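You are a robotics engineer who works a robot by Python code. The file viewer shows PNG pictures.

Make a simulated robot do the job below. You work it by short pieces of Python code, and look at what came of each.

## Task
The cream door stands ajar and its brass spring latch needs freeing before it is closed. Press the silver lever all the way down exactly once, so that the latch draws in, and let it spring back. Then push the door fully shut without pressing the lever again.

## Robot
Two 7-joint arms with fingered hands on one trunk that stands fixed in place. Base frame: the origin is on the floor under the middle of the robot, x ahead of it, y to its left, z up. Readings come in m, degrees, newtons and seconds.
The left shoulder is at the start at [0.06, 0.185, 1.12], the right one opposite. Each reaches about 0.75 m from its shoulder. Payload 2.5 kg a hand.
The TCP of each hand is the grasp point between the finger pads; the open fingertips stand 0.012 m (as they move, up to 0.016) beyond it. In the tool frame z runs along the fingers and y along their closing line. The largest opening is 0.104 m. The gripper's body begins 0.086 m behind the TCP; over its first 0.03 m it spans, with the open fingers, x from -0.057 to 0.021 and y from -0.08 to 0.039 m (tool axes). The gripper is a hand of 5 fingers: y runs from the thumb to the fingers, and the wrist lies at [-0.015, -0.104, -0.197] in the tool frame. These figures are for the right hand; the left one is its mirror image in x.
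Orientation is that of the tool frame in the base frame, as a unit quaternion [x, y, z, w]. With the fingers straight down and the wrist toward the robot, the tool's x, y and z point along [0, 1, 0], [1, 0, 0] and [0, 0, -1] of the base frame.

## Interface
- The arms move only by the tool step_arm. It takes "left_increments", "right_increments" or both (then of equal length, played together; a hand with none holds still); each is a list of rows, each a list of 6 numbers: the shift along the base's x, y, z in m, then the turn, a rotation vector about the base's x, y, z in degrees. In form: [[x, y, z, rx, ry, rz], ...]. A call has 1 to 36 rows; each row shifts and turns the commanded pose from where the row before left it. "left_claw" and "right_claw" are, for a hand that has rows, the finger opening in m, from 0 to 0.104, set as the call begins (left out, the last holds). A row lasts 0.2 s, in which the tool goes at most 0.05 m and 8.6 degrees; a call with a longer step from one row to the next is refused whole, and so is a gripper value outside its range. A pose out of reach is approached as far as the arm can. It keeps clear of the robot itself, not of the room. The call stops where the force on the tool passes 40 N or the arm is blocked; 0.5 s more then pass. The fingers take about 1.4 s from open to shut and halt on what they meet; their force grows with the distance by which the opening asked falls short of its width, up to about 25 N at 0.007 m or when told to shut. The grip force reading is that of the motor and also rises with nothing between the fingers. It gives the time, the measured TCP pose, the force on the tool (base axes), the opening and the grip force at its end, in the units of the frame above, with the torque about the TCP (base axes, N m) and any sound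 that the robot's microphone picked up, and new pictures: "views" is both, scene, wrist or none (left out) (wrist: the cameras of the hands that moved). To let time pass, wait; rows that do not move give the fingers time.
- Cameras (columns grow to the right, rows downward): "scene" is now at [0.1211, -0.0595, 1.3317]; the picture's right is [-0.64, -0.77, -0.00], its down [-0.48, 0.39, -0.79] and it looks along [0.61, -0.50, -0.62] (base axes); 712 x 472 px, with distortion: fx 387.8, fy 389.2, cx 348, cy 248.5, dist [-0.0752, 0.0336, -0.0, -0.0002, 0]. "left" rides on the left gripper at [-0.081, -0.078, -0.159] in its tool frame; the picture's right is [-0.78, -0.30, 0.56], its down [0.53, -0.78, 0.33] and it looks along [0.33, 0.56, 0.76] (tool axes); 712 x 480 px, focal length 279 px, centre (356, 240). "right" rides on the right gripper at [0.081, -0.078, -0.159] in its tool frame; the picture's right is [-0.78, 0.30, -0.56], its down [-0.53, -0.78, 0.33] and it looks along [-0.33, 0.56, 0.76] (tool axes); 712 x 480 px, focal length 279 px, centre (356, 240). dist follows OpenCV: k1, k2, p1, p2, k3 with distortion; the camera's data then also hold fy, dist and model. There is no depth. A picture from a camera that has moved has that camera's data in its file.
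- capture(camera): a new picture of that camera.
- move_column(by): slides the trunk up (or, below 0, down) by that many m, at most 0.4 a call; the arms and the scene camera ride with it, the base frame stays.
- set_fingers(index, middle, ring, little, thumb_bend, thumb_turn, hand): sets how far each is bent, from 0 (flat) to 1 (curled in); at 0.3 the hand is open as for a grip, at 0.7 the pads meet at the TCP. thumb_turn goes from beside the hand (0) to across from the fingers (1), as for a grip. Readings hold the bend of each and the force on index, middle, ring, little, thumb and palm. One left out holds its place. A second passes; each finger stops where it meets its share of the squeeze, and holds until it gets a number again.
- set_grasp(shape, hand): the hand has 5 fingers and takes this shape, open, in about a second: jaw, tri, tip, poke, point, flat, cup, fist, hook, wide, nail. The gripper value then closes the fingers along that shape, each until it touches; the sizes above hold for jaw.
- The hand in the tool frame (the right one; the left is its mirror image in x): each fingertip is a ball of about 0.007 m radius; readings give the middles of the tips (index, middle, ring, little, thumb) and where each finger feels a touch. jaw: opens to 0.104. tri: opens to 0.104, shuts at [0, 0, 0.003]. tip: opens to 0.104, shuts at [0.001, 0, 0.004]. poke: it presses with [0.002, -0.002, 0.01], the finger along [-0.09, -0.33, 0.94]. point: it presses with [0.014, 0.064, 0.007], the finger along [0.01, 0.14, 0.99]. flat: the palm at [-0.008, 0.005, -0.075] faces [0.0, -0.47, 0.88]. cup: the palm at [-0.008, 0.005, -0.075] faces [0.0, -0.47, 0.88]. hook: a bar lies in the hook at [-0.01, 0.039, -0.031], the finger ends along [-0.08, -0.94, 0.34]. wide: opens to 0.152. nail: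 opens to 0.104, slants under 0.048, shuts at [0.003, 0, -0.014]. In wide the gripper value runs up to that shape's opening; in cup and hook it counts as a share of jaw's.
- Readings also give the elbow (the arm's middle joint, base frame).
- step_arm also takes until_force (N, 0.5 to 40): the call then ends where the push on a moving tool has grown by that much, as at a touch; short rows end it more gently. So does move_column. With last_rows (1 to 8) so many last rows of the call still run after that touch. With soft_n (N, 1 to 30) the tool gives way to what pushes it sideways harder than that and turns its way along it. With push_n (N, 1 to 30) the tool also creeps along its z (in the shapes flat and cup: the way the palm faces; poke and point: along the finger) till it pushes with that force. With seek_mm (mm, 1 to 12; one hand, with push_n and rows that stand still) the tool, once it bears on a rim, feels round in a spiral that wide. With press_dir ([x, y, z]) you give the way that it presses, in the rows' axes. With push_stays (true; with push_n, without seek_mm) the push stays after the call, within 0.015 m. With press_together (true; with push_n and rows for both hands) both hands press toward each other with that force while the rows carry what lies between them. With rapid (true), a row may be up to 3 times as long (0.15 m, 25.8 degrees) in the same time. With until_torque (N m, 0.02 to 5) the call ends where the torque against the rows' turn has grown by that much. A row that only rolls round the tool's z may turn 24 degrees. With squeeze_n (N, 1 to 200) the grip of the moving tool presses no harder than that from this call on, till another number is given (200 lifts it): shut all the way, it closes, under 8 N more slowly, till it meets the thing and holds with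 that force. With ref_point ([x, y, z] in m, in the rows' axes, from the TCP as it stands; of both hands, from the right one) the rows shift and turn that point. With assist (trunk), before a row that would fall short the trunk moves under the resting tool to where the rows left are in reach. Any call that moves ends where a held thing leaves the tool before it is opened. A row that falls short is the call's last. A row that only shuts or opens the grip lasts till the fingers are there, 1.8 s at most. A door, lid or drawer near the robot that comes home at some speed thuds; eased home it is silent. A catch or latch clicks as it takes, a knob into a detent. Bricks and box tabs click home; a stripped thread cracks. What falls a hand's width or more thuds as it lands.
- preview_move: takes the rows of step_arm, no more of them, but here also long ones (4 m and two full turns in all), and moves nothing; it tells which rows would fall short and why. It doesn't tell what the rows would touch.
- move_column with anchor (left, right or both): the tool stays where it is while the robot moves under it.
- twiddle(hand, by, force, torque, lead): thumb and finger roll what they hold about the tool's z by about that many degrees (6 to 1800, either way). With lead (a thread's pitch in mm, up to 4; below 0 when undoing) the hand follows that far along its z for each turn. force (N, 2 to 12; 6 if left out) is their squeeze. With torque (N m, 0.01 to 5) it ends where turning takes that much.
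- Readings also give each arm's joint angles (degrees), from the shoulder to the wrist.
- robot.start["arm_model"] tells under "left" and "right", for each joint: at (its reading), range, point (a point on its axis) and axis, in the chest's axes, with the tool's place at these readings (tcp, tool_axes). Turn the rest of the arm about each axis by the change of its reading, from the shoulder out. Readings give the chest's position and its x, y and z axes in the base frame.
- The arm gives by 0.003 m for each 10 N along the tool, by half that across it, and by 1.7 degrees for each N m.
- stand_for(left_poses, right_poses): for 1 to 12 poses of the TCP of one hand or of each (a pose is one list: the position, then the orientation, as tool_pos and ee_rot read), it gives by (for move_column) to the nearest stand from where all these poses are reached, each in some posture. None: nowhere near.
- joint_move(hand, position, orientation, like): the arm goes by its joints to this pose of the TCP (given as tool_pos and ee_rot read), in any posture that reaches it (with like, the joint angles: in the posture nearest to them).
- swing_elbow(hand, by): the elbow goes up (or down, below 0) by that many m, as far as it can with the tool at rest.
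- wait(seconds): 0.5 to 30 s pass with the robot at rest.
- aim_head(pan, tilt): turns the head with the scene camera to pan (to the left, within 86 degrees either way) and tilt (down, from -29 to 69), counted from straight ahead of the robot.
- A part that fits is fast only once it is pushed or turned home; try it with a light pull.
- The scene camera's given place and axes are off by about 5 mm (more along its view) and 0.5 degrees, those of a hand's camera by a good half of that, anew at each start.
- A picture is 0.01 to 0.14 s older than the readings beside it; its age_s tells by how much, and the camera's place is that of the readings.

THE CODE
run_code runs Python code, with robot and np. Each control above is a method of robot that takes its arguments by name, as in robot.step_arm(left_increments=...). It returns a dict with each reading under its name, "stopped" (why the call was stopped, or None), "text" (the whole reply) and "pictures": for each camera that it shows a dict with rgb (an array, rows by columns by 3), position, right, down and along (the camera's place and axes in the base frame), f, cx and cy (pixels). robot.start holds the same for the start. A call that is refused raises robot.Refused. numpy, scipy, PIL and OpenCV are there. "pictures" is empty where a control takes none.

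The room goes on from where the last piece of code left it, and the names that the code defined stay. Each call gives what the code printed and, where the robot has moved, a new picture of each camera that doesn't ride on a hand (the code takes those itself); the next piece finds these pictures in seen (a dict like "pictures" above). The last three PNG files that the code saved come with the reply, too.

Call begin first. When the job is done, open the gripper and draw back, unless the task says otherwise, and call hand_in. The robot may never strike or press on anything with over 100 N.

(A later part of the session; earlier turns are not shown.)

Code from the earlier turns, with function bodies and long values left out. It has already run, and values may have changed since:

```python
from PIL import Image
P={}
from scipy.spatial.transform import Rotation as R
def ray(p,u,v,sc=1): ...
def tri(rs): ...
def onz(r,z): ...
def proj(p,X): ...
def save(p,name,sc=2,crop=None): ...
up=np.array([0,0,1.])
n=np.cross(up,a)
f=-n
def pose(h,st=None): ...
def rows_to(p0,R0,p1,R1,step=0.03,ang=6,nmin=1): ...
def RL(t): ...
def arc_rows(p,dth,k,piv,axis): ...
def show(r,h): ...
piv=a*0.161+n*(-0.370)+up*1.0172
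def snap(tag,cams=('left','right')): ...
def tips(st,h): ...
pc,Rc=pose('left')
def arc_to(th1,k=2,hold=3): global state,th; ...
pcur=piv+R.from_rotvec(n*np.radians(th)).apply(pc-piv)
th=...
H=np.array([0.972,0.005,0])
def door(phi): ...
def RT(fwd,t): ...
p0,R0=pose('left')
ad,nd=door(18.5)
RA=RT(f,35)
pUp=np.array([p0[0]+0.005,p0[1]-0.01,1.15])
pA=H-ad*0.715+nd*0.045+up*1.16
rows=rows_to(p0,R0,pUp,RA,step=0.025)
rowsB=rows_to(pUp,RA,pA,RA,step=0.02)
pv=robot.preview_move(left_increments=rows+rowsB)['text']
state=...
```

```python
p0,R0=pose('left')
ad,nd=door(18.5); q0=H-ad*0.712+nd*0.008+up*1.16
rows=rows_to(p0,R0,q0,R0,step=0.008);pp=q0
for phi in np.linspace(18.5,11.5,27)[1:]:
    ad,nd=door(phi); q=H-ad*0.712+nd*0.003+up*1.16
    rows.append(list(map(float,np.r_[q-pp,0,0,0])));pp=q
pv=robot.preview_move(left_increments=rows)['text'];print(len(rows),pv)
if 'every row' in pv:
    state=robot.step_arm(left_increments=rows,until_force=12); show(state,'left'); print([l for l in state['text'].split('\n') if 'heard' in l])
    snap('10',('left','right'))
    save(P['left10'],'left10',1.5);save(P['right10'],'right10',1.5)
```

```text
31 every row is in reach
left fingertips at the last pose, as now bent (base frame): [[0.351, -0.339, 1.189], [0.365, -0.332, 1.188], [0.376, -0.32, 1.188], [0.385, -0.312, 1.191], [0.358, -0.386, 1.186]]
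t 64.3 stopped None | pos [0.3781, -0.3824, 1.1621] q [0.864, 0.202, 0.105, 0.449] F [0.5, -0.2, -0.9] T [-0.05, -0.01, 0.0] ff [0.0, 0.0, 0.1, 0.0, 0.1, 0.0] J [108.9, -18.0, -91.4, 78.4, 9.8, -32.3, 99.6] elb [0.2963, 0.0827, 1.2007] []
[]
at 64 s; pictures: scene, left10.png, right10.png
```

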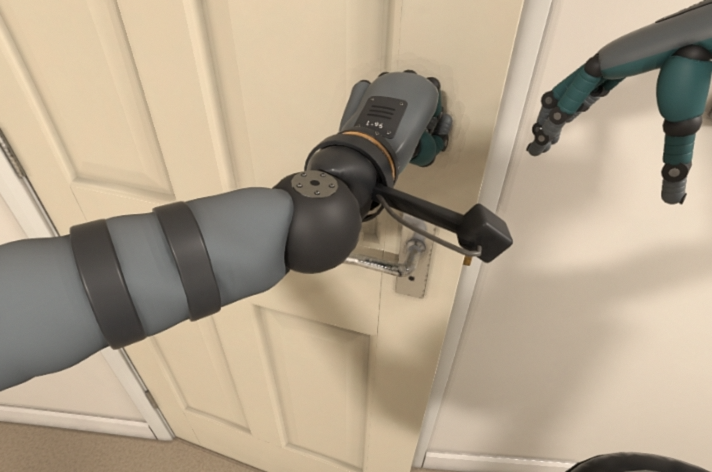

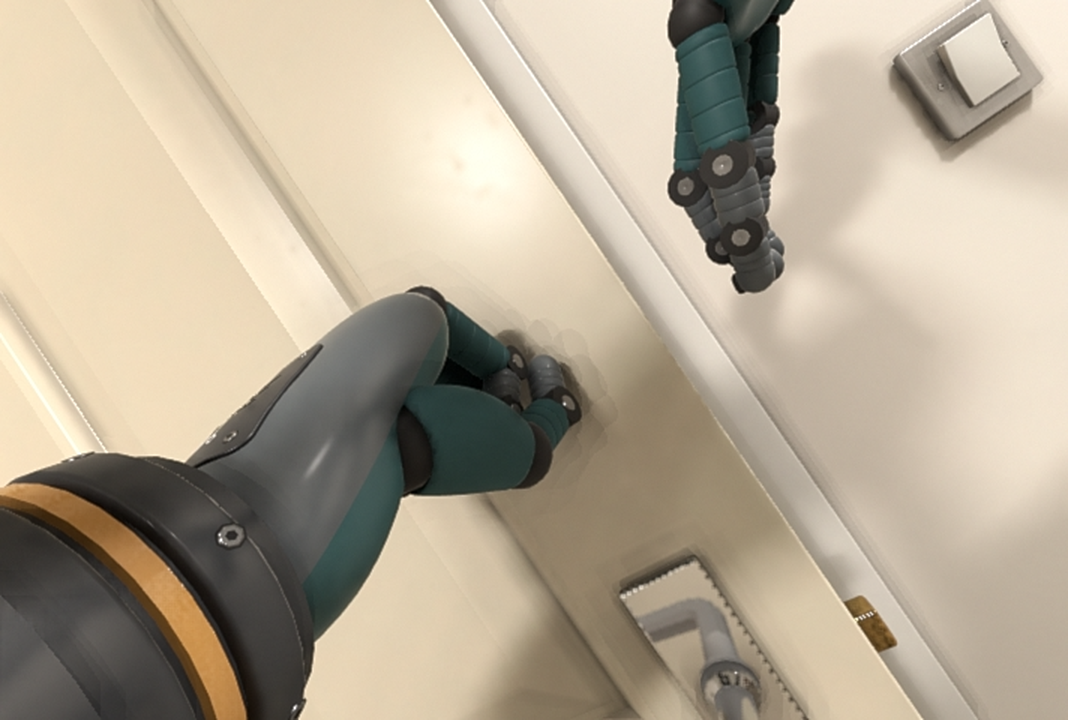

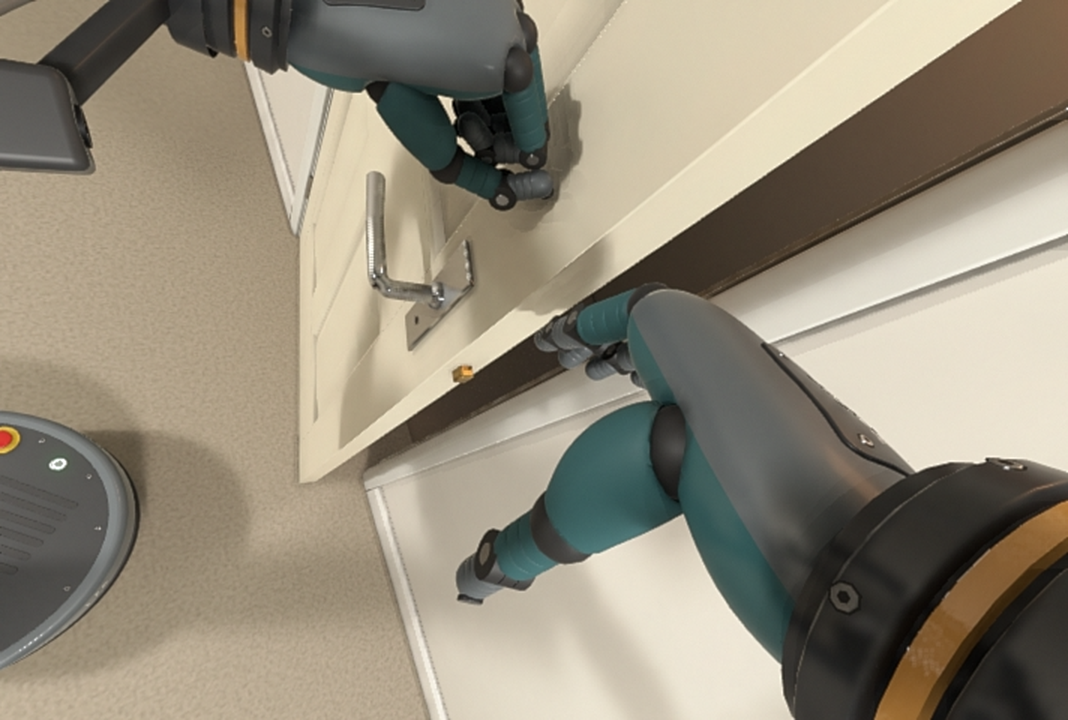

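```python
p0,R0=pose('left')
w1=p0+n*0.08; w2=np.array([0.42,-0.11,1.10])
rows=rows_to(p0,R0,w1,R0,step=0.02)+rows_to(w1,R0,w2,R0,step=0.03)
pv=robot.preview_move(left_increments=rows)['text'];print(pv)
if 'every row' in pv:
    state=robot.step_arm(left_increments=rows); show(state,'left')
state=robot.set_grasp(shape='fist',hand='right'); show(state,'right')
p0,R0=pose('right')
for yaw in (-15,-30):
  for t in (45,60):
    fw=np.array([np.cos(np.radians(yaw)),np.sin(np.radians(yaw)),0]); RB=RT(fw,t)
    ad,nd=door(11.5); pB=H-ad*0.70+nd*0.05+up*1.16
    wp=np.array([0.26,-0.35,1.17])
    Rw=R.from_rotvec((RB*R0.inv()).as_rotvec()*0.3)*R0
    rows=rows_to(p0,R0,wp,Rw,step=0.03)+rows_to(wp,Rw,pB,RB,step=0.03);pp=pB;k0=len(rows)
    for phi in (11.5,9,6,3,0,-2):
        ad,nd=door(phi); q=H-ad*0.70+up*1.16
        rows.append(list(map(float,np.r_[q-pp,0,0,0])));pp=q
    print(yaw,t,k0,robot.preview_move(right_increments=rows)['text'])
snap('11',('left','right'))
save(P['left11'],'left11',1.5);save(P['right11'],'right11',1.5)
```

```text
every row is in reach
left fingertips at the last pose, as now bent (base frame): [[0.392, -0.067, 1.126], [0.406, -0.059, 1.126], [0.417, -0.047, 1.126], [0.426, -0.039, 1.128], [0.4, -0.114, 1.124]]
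t 67.1 stopped None | pos [0.4193, -0.1103, 1.096] q [0.864, 0.201, 0.105, 0.449] F [-0.7, 0.5, -0.7] T [-0.02, 0.0, -0.01] ff [0.0, 0.0, 0.0, 0.0, 0.1, 0.1] J [92.6, 40.7, -91.6, 122.7, -7.6, -18.4, 99.0] elb [0.2777, 0.3457, 1.131] []
t 68.7 stopped None | pos [0.2214, -0.438, 1.1754] q [0.707, 0.707, 0.001, -0.001] F [-0.9, 0.0, -0.2] T [-0.02, -0.02, -0.01] ff [0.0, 0.0, 0.1, 0.1, 0.2, 0.1] J [64.9, 125.4, -22.5, 98.8, 122.1, -94.4, -5.4] elb [-0.0677, -0.4108, 1.2007] []
-15 45 10 right hand would fall short: row 9, 10 (row 9: joint 4 at its end (1 is at the shoulder); short by 0.009 m and 3.0 degrees; another posture of the arm reaches the last pose; with assist the robot looks for a place from which the rows are in reach)
right fingertips at the last pose, as now bent (base frame): [[0.453, -0.489, 1.195], [0.449, -0.503, 1.192], [0.439, -0.517, 1.196], [0.434, -0.528, 1.196], [0.499, -0.486, 1.189]]
-15 60 8 every row is in reach
right fingertips at the last pose, as now bent (base frame): [[0.463, -0.492, 1.205], [0.458, -0.505, 1.202], [0.449, -0.519, 1.207], [0.444, -0.53, 1.209], [0.506, -0.488, 1.188]]
-30 45 11 right hand would fall short: row 9, 10, 11 (row 9: joint 4 at its end (1 is at the shoulder); short by 0.014 m and 5.0 degrees; another posture of the arm reaches the last pose; with assist the robot looks for a place from which the rows are in reach)
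right fingertips at the last pose, as now bent (base frame): [[0.458, -0.479, 1.195], [0.451, -0.491, 1.192], [0.438, -0.502, 1.196], [0.43, -0.511, 1.197], [0.504, -0.488, 1.19]]
-30 60 9 every row is in reach
right fingertips at the last pose, as now bent (base frame): [[0.467, -0.484, 1.205], [0.459, -0.496, 1.202], [0.447, -0.507, 1.207], [0.439, -0.517, 1.209], [0.51, -0.492, 1.188]]
at 69 s; pictures: scene, left11.png, right11.png
```

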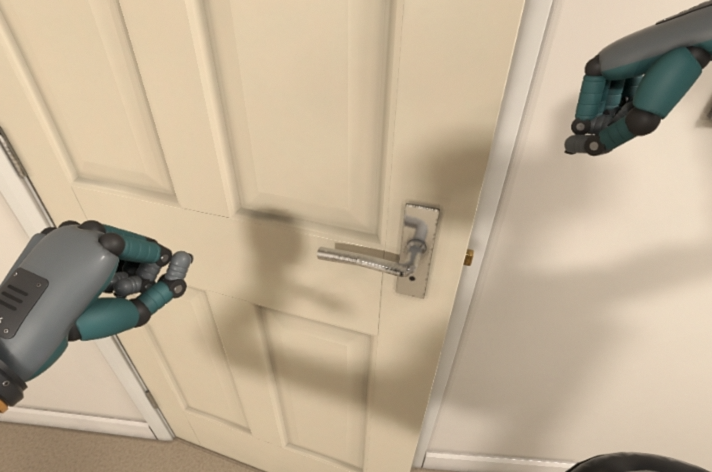

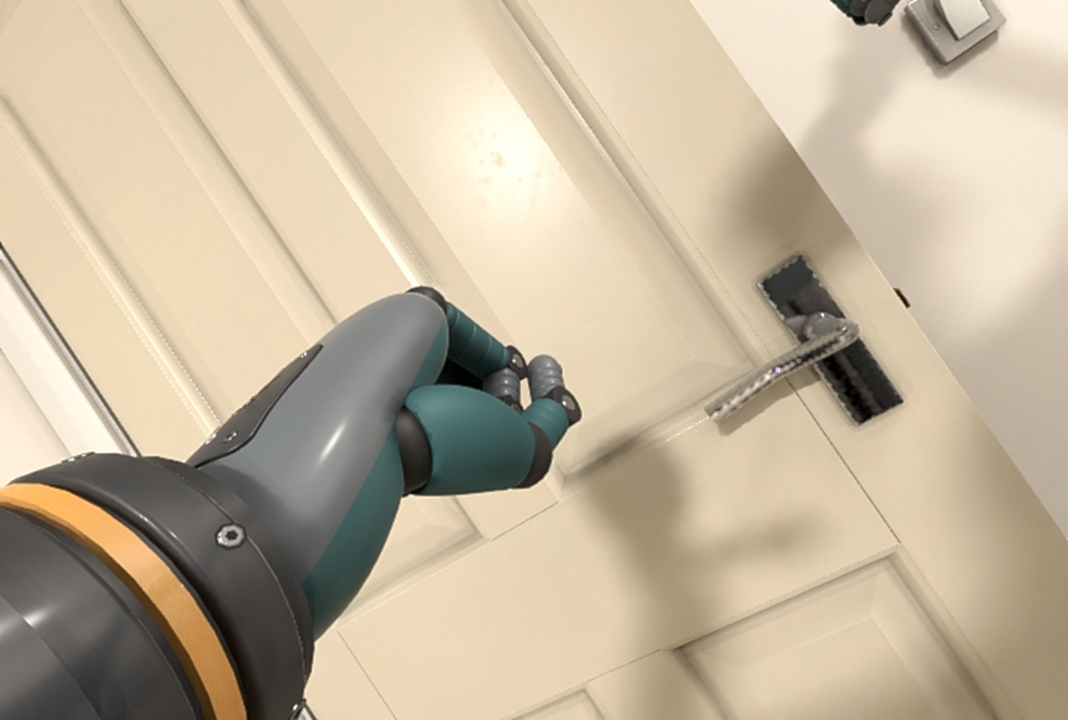

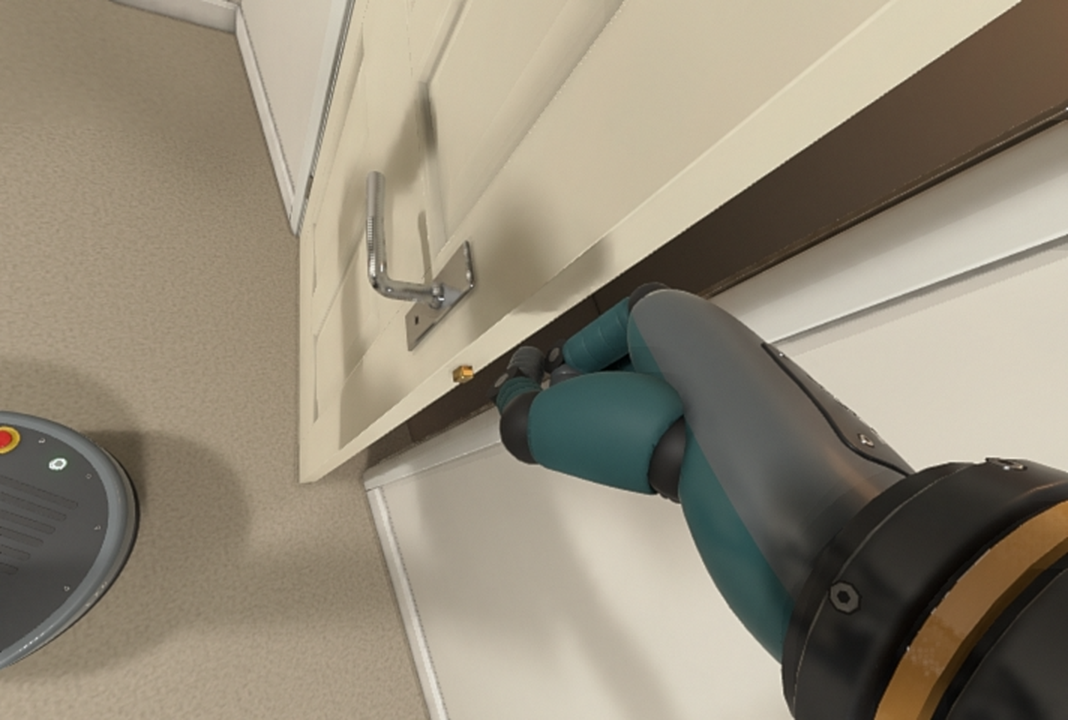

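```python
def fwv(yaw): return np.array([np.cos(np.radians(yaw)),np.sin(np.radians(yaw)),0])
p0,R0=pose('right')
RB=RT(fwv(-32),62)
ad,nd=door(11.5); pB=H-ad*0.695+nd*0.052+up*1.16
wp=np.array([0.255,-0.34,1.17])
Rw=R.from_rotvec((RB*R0.inv()).as_rotvec()*0.2)*R0
rows=rows_to(p0,R0,wp,Rw,step=0.015)+rows_to(wp,Rw,pB,RB,step=0.015,ang=4)
pv=robot.preview_move(right_increments=rows)['text'];print(len(rows),pv)
if 'every row' in pv:
    state=robot.step_arm(right_increments=rows,until_force=6); show(state,'right')
snap('12',('left','right'))
save(P['left12'],'left12',1.5);save(P['right12'],'right12',1.5)
```

```text
16 every row is in reach
right fingertips at the last pose, as now bent (base frame): [[0.339, -0.313, 1.206], [0.331, -0.324, 1.203], [0.318, -0.335, 1.209], [0.31, -0.344, 1.21], [0.381, -0.322, 1.188]]
t 78.2 stopped None | pos [0.3625, -0.3343, 1.1615] q [0.849, 0.471, 0.114, 0.211] F [-0.2, 0.8, -0.1] T [0.02, 0.01, 0.02] ff [0.0, 0.0, 0.0, 0.0, 0.1, 0.0] J [32.4, 132.9, 2.4, 138.2, 79.3, -67.5, 82.3] elb [-0.0218, -0.3842, 1.2837] []
at 78 s; pictures: scene, left12.png, right12.png
```

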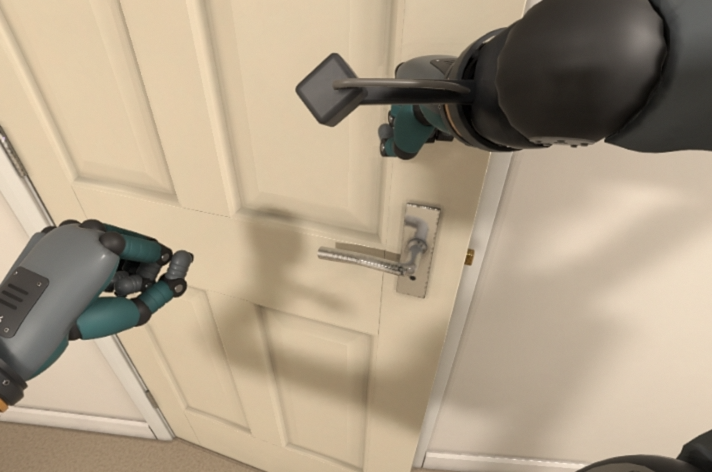

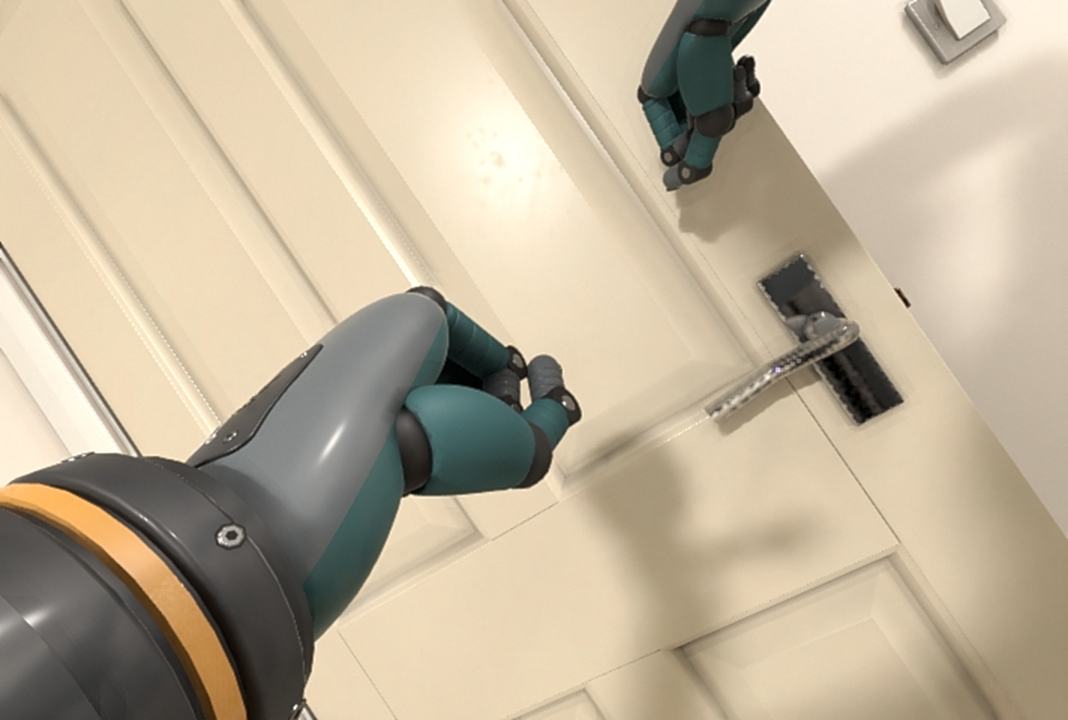

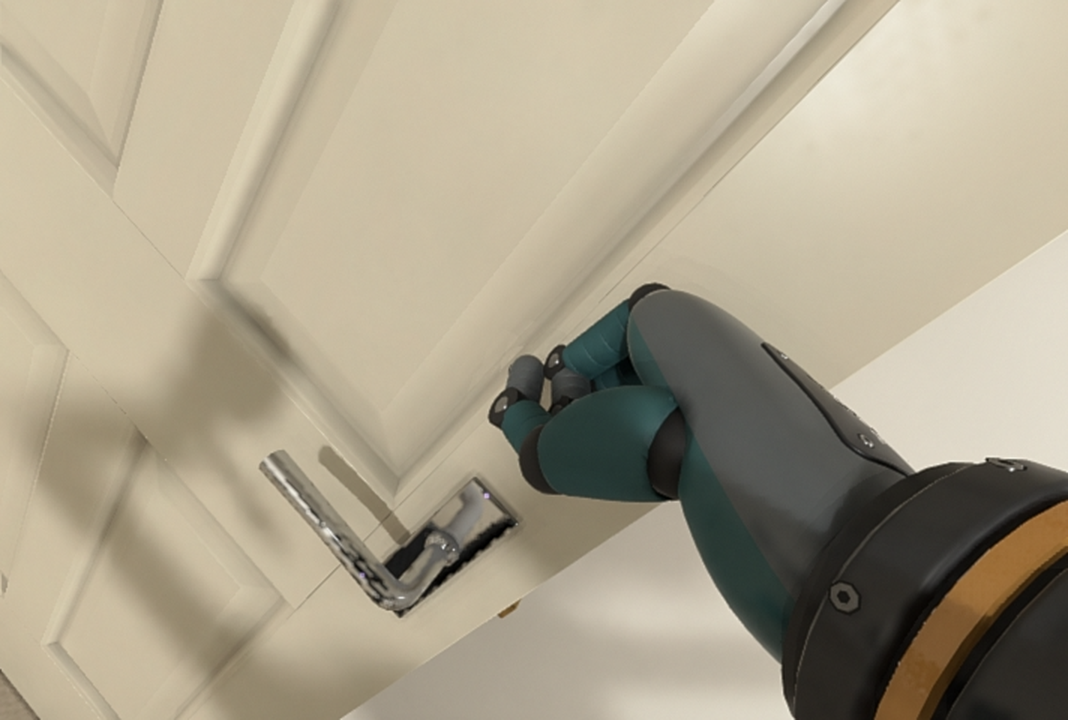

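```python
def heard(r): print([l for l in r['text'].split('\n') if 'heard' in l])
p0,R0=pose('right')
RC=RT(fwv(-42),55)
ad,nd=door(11.5); q0=H-ad*0.697+nd*0.015+up*1.16
rows=rows_to(p0,R0,q0,R0,step=0.008);pp=q0
rv=(RC*R0.inv()).as_rotvec(degrees=True); N=28
for phi in np.linspace(11.5,3,N+1)[1:]:
    ad,nd=door(phi); q=H-ad*0.697+nd*0.008+up*1.16
    rows.append(list(map(float,np.r_[q-pp,rv/N])));pp=q
pv=robot.preview_move(right_increments=rows)['text'];print(len(rows),pv)
if 'every row' in pv:
    state=robot.step_arm(right_increments=rows,until_force=8); show(state,'right'); heard(state)
    snap('13',('left','right'))
    save(P['left13'],'left13',1.5);save(P['right13'],'right13',1.5)
```

```text
33 every row is in reach
right fingertips at the last pose, as now bent (base frame): [[0.424, -0.426, 1.204], [0.413, -0.435, 1.203], [0.398, -0.444, 1.205], [0.389, -0.451, 1.209], [0.464, -0.443, 1.186]]
t 86.3 stopped None | pos [0.4492, -0.4551, 1.1595] q [0.871, 0.389, 0.122, 0.276] F [-0.2, -0.4, 0.2] T [0.04, -0.02, 0.01] ff [0.0, 0.1, 0.0, 0.0, 0.0, 0.1] J [13.7, 124.3, -2.8, 117.6, 53.0, -62.9, 85.8] elb [0.0404, -0.4087, 1.2685] []
[]
at 86 s; pictures: scene, left13.png, right13.png
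```

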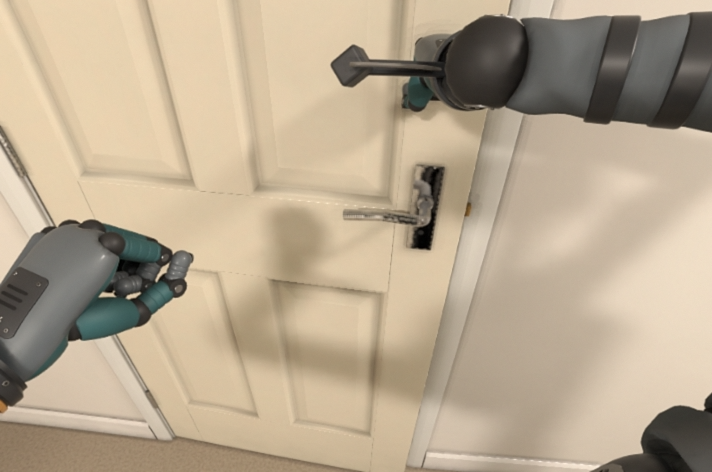

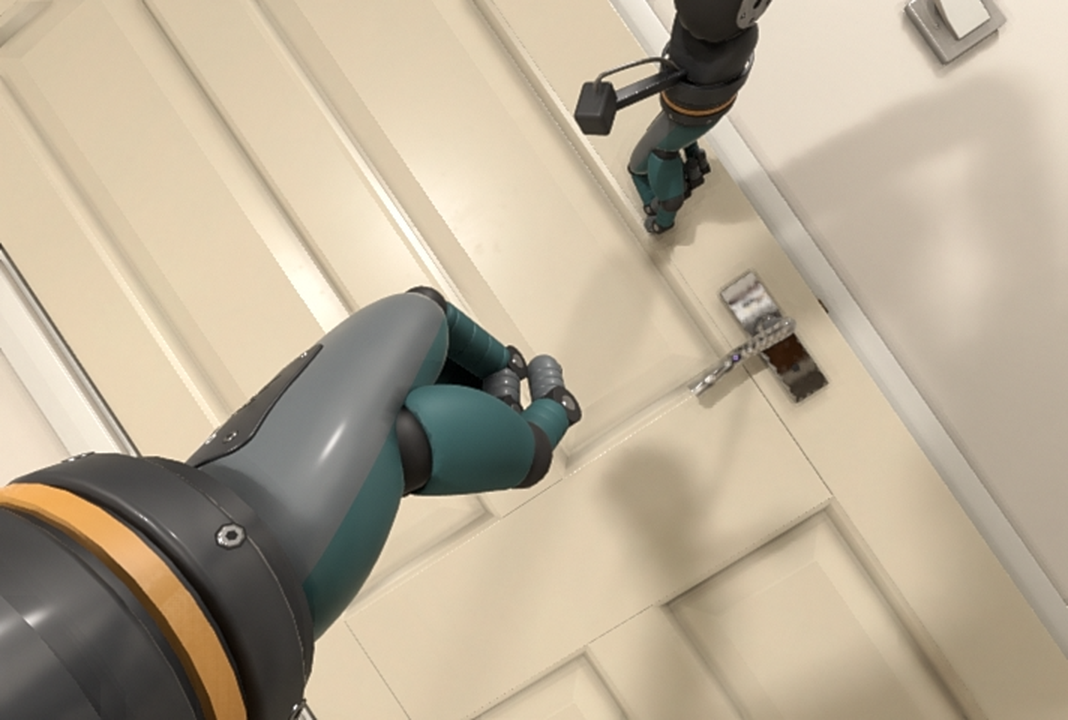

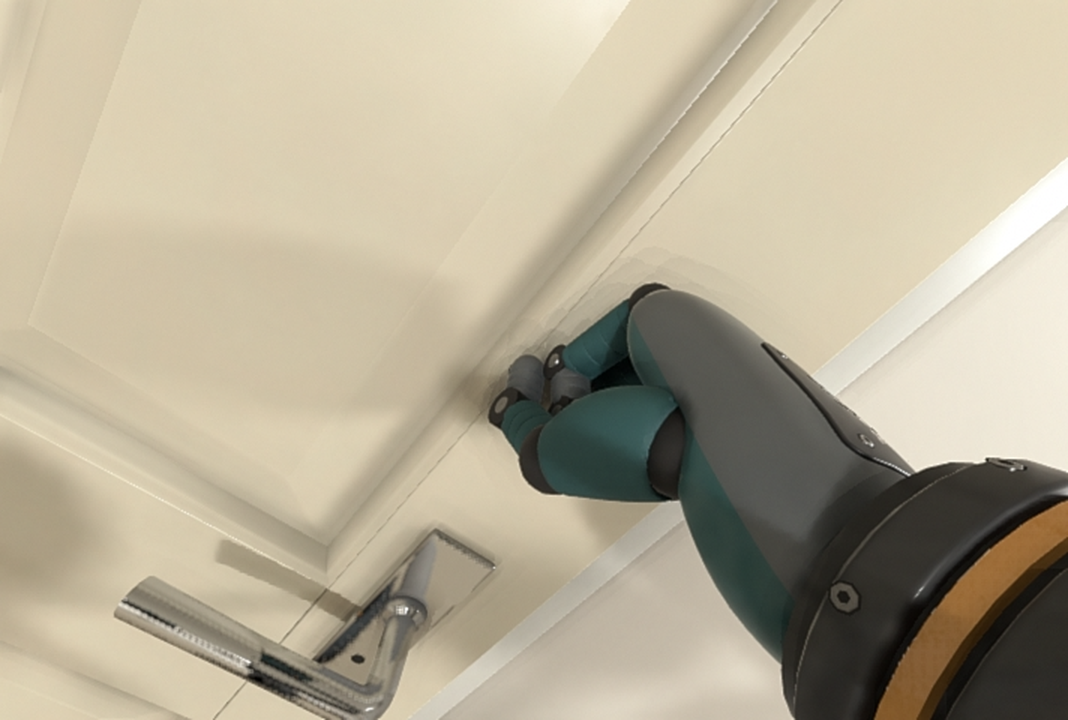

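```python
ad,nd=door(1.0)
def push(d,k=3,uf=None):
    global state
    rows=[list(map(float,np.r_[-nd*d/k,0,0,0]))]*k+[[0]*6]*3
    state=robot.step_arm(right_increments=rows,**({'until_force':uf} if uf else {}))
    p,Q=pose('right');F=np.array(state['right_contact_force'])
    print(f"s {(p-H)@door(0)[1]*1000:.1f} Fn {F@nd:.1f} Fa {F@ad:.1f} Fz {F[2]:.1f}",state['right_finger forces'],state['stopped'],[l for l in state['text'].split('\n') if 'heard' in l])
    return F@nd
for i in range(12):
    F=push(0.005)
    if F>12 or state['stopped']: break
snap('14',('left','right','scene'))
save(P['scene14'],'scene14',3,(300,60,600,330));save(P['right14'],'right14',1.5)
```

```text
s 38.5 Fn -0.5 Fa 0.2 Fz -0.3 [0.1, 0.1, 0.0, 0.0, 0.6, 0.0] None []
s 34.4 Fn 0.4 Fa -0.1 Fz 0.8 [0.0, 0.0, 0.1, 0.0, 0.0, 0.1] None []
s 29.0 Fn 1.2 Fa -0.4 Fz 0.1 [0.0, 0.0, 0.0, 0.1, 0.0, 0.0] None []
s 23.4 Fn 0.0 Fa 0.4 Fz 0.8 [0.0, 0.1, 0.0, 0.0, 0.0, 0.1] None []
s 20.3 Fn 0.5 Fa -0.1 Fz 0.6 [0.0, 0.1, 0.0, 0.0, 0.0, 0.0] None []
s 15.3 Fn -0.2 Fa -1.0 Fz -0.6 [0.0, 0.0, 0.1, 0.0, 0.2, 0.0] None []
s 11.1 Fn 4.7 Fa -0.2 Fz -1.0 [0.0, 0.1, 0.0, 0.0, 4.9, 0.0] None []
s 10.4 Fn 14.9 Fa -3.4 Fz -0.4 [0.0, 0.0, 0.0, 0.0, 14.9, 0.0] None []
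at 97 s; pictures: scene, scene14.png, right14.png
```

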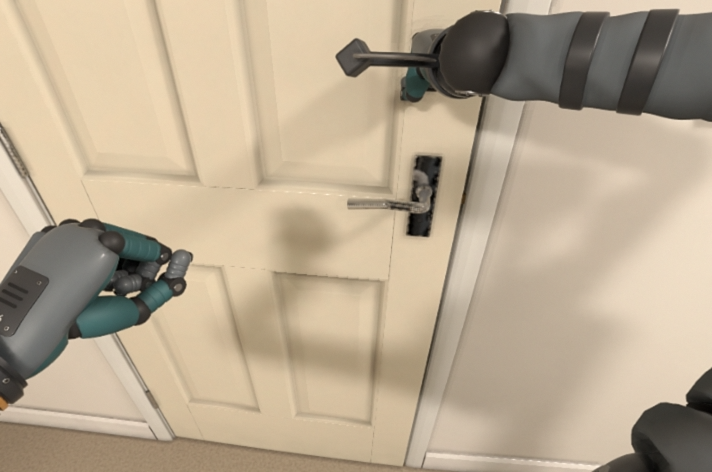

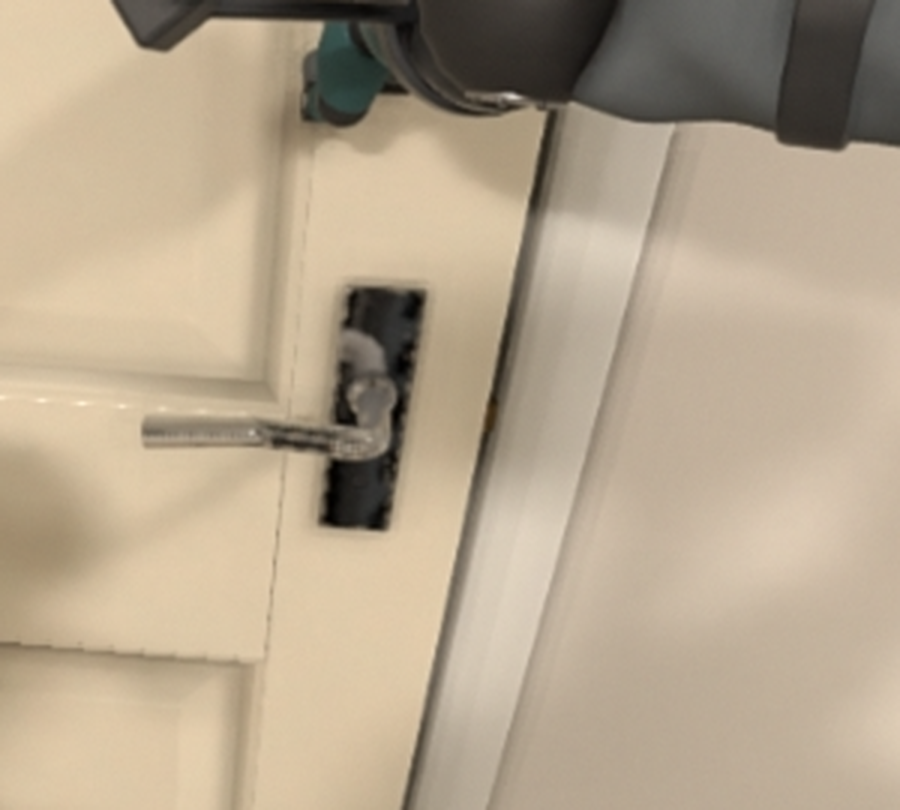

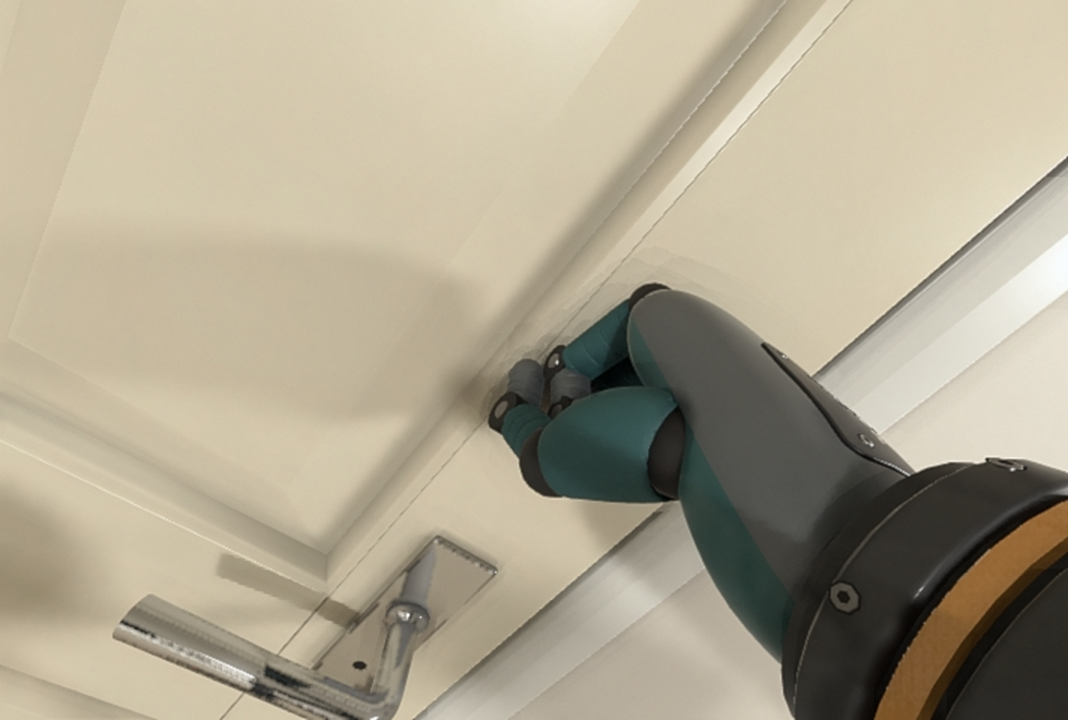

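```python
print(state['text'])
r=robot.aim_head(pan=-40,tilt=58); P['hD']=r['pictures']['scene']; save(P['hD'],'hD',2)
r=robot.aim_head(pan=-40,tilt=-29); P['hE']=r['pictures']['scene']; save(P['hE'],'hE',2)
r=robot.aim_head(pan=-55,tilt=35); P['hF']=r['pictures']['scene']; save(P['hF'],'hF',6,(270,150,450,300))
```

```text
time_s: 97.0
left_tool_pos: [0.4184, -0.1083, 1.0979]
left_ee_rot: [0.864, 0.201, 0.104, 0.45]
left_contact_force: [-0.7, -1.1, 1.1]
left_mean force: [0.2, 0.2, 0.17]
left_torque: [-0.01, 0.02, -0.03]
left_grip_width: 0.0
left_grasp_force: 0.0
left_shape: fist
left_bend: [1.0, 1.0, 1.0, 1.0, 0.85, 0.85]
left_finger forces: [0.0, 0.0, 0.1, 0.1, 0.1, 0.0]
left_fingertips: [[-0.0059, -0.0058, -0.0575], [0.0099, -0.0075, -0.0576], [0.0247, -0.0098, -0.063], [0.0369, -0.0099, -0.0672], [-0.0197, 0.0181, -0.0185]]
left_joint angles: [93.1, 40.6, -91.7, 122.3, -7.1, -18.2, 99.1]
left_elbow: [0.276, 0.3459, 1.1294]
right_tool_pos: [0.4738, -0.4785, 1.1605]
right_ee_rot: [0.867, 0.393, 0.124, 0.278]
right_contact_force: [-12.8, 8.3, -0.4]
right_mean force: [-11.98, 8.13, -0.62]
right_torque: [-0.2, -0.28, 0.21]
right_grip_width: 0.0
right_grasp_force: 0.0
right_shape: fist
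right_bend: [1.0, 1.0, 1.0, 1.0, 0.85, 0.85]
right_finger forces: [0.0, 0.0, 0.0, 0.0, 14.9, 0.0]
right_fingertips: [[0.005, -0.0063, -0.0577], [-0.0088, -0.0081, -0.0572], [-0.0253, -0.0102, -0.0632], [-0.0362, -0.0097, -0.0666], [0.0191, 0.0164, -0.019]]
right_touch: [-, -, -, -, [0.0147, 0.0228, -0.0112]]
right_joint angles: [5.9, 123.7, -0.2, 108.4, 51.7, -56.7, 83.7]
right_elbow: [0.0665, -0.4083, 1.2684]
right joints allow a turn about the tool's z of: [120.0, -30.0]
trunk travel left (down, up): [-0.674, 0.176]
chest position: [0.0005, 0.0025, 1.1184]
chest axes: [[1.0, -0.0003, 0.0003], [0.0003, 1.0, -0.0009], [-0.0003, 0.0009, 1.0]]
head pan, tilt: [-39.5, 38.0]
at 102 s; pictures: scene, hD.png, hE.png, hF.png
```

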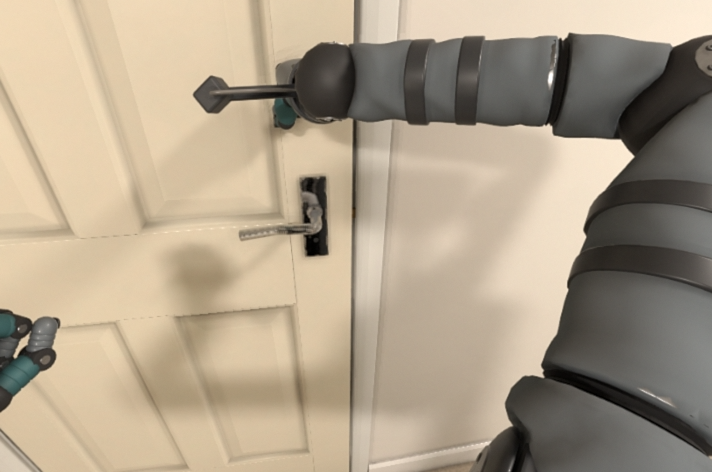

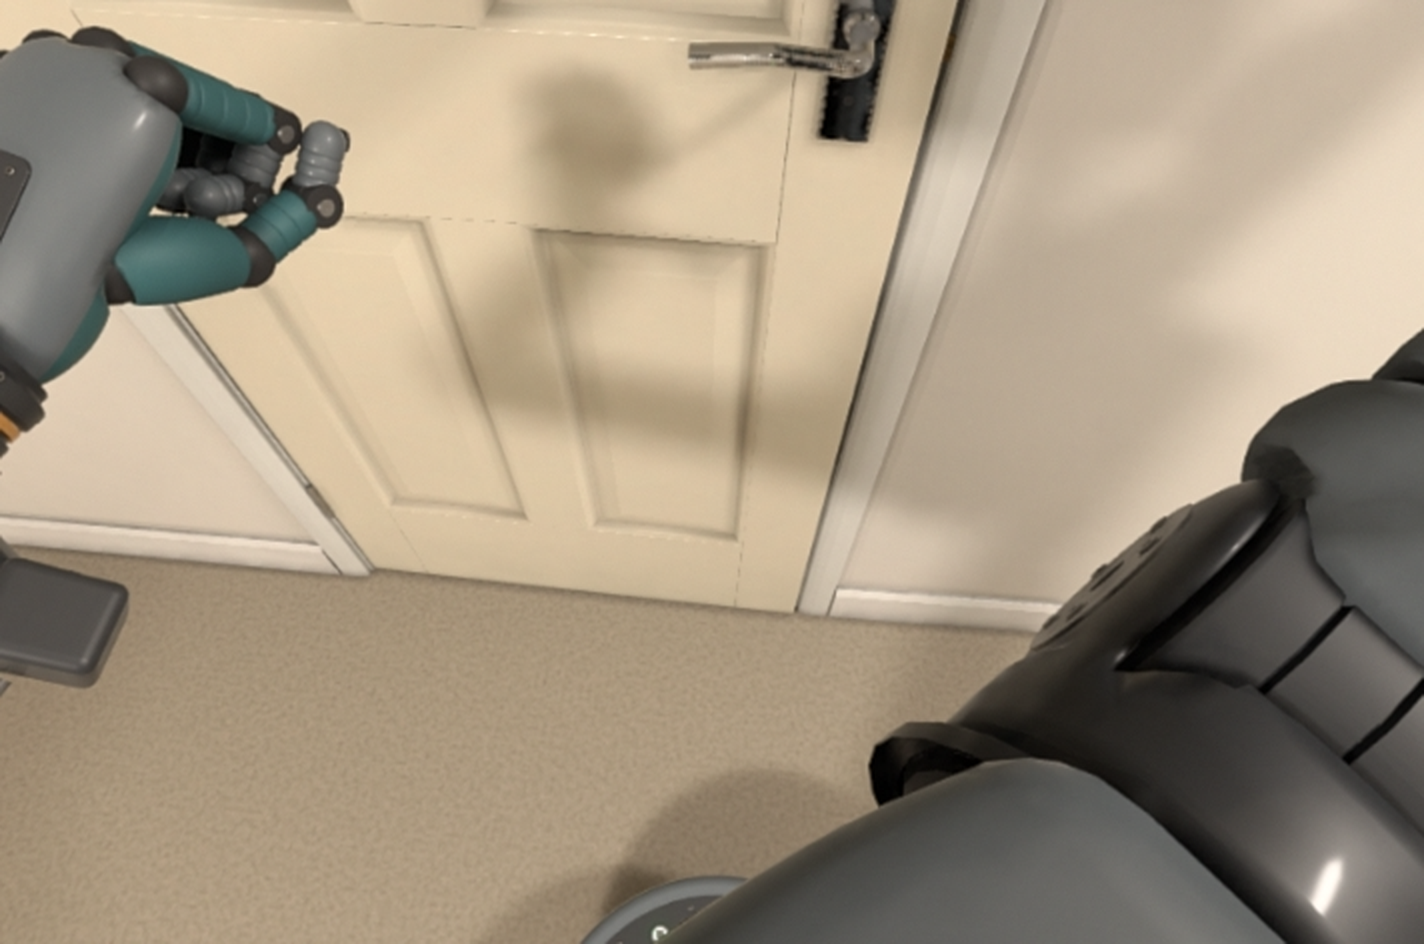

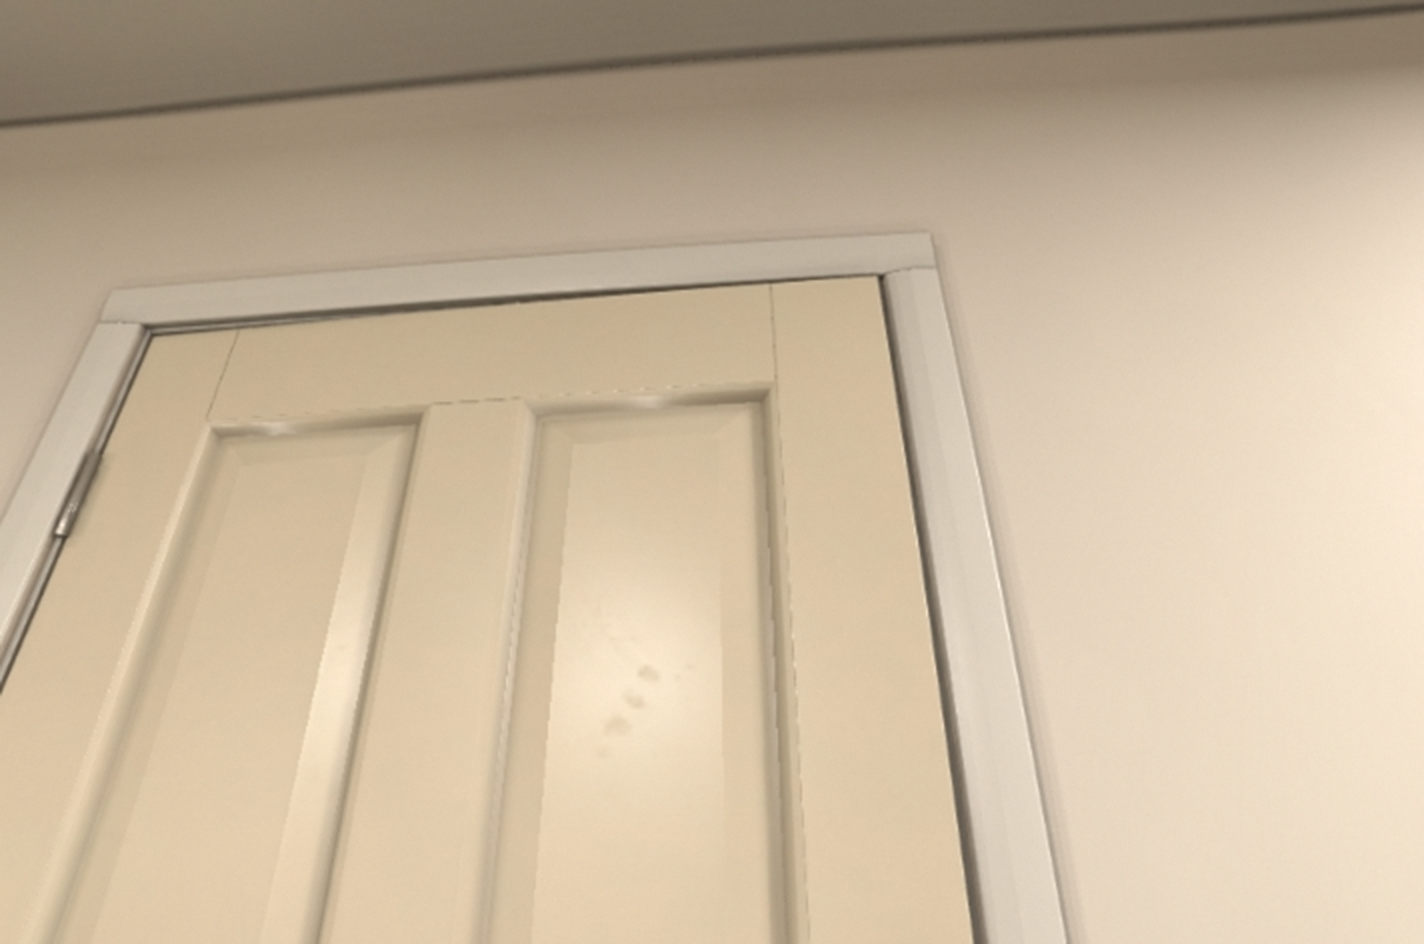

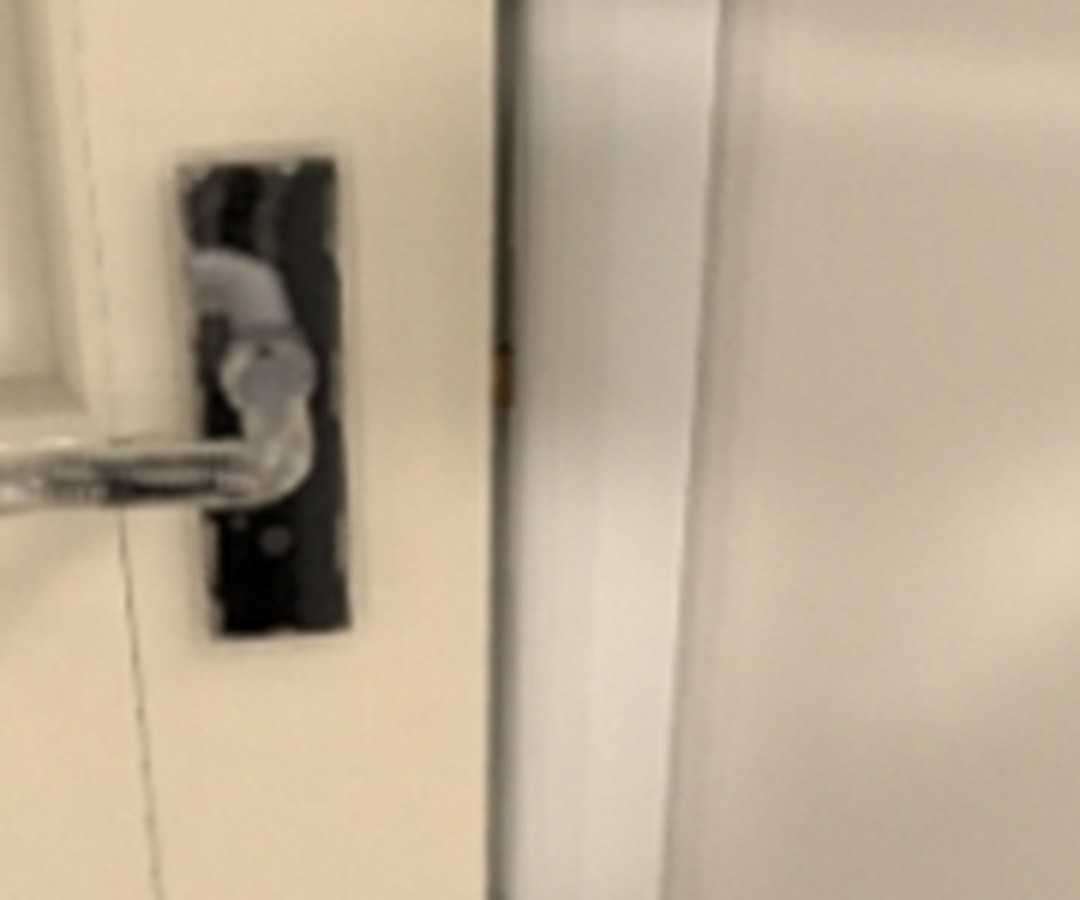

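```python
r=robot.aim_head(pan=-45,tilt=33)
for i in range(14):
    F=push(0.002,k=2)
    if F>28 or state['stopped'] or 'heard' in state['text']: break
snap('15',('right','scene'))
save(P['scene15'],'scene15',3,(260,80,560,350));save(P['right15'],'right15',1.5)
```

```text
s 10.6 Fn 17.2 Fa -3.6 Fz -3.4 [0.0, 0.1, 0.1, 0.0, 17.2, 0.0] None []
s 9.5 Fn 23.0 Fa -4.9 Fz -3.3 [0.0, 0.0, 0.1, 0.1, 22.3, 0.0] None []
s 9.3 Fn 24.5 Fa -4.7 Fz -5.9 [0.0, 0.0, 0.0, 0.0, 24.1, 0.0] None []
s 7.7 Fn 27.3 Fa -5.9 Fz -5.6 [0.0, 0.0, 0.1, 0.1, 27.1, 0.0] None []
s 7.4 Fn 30.8 Fa -8.2 Fz -6.5 [0.1, 0.0, 0.0, 0.1, 31.3, 0.1] None []
at 109 s; pictures: scene, scene15.png, right15.png
```

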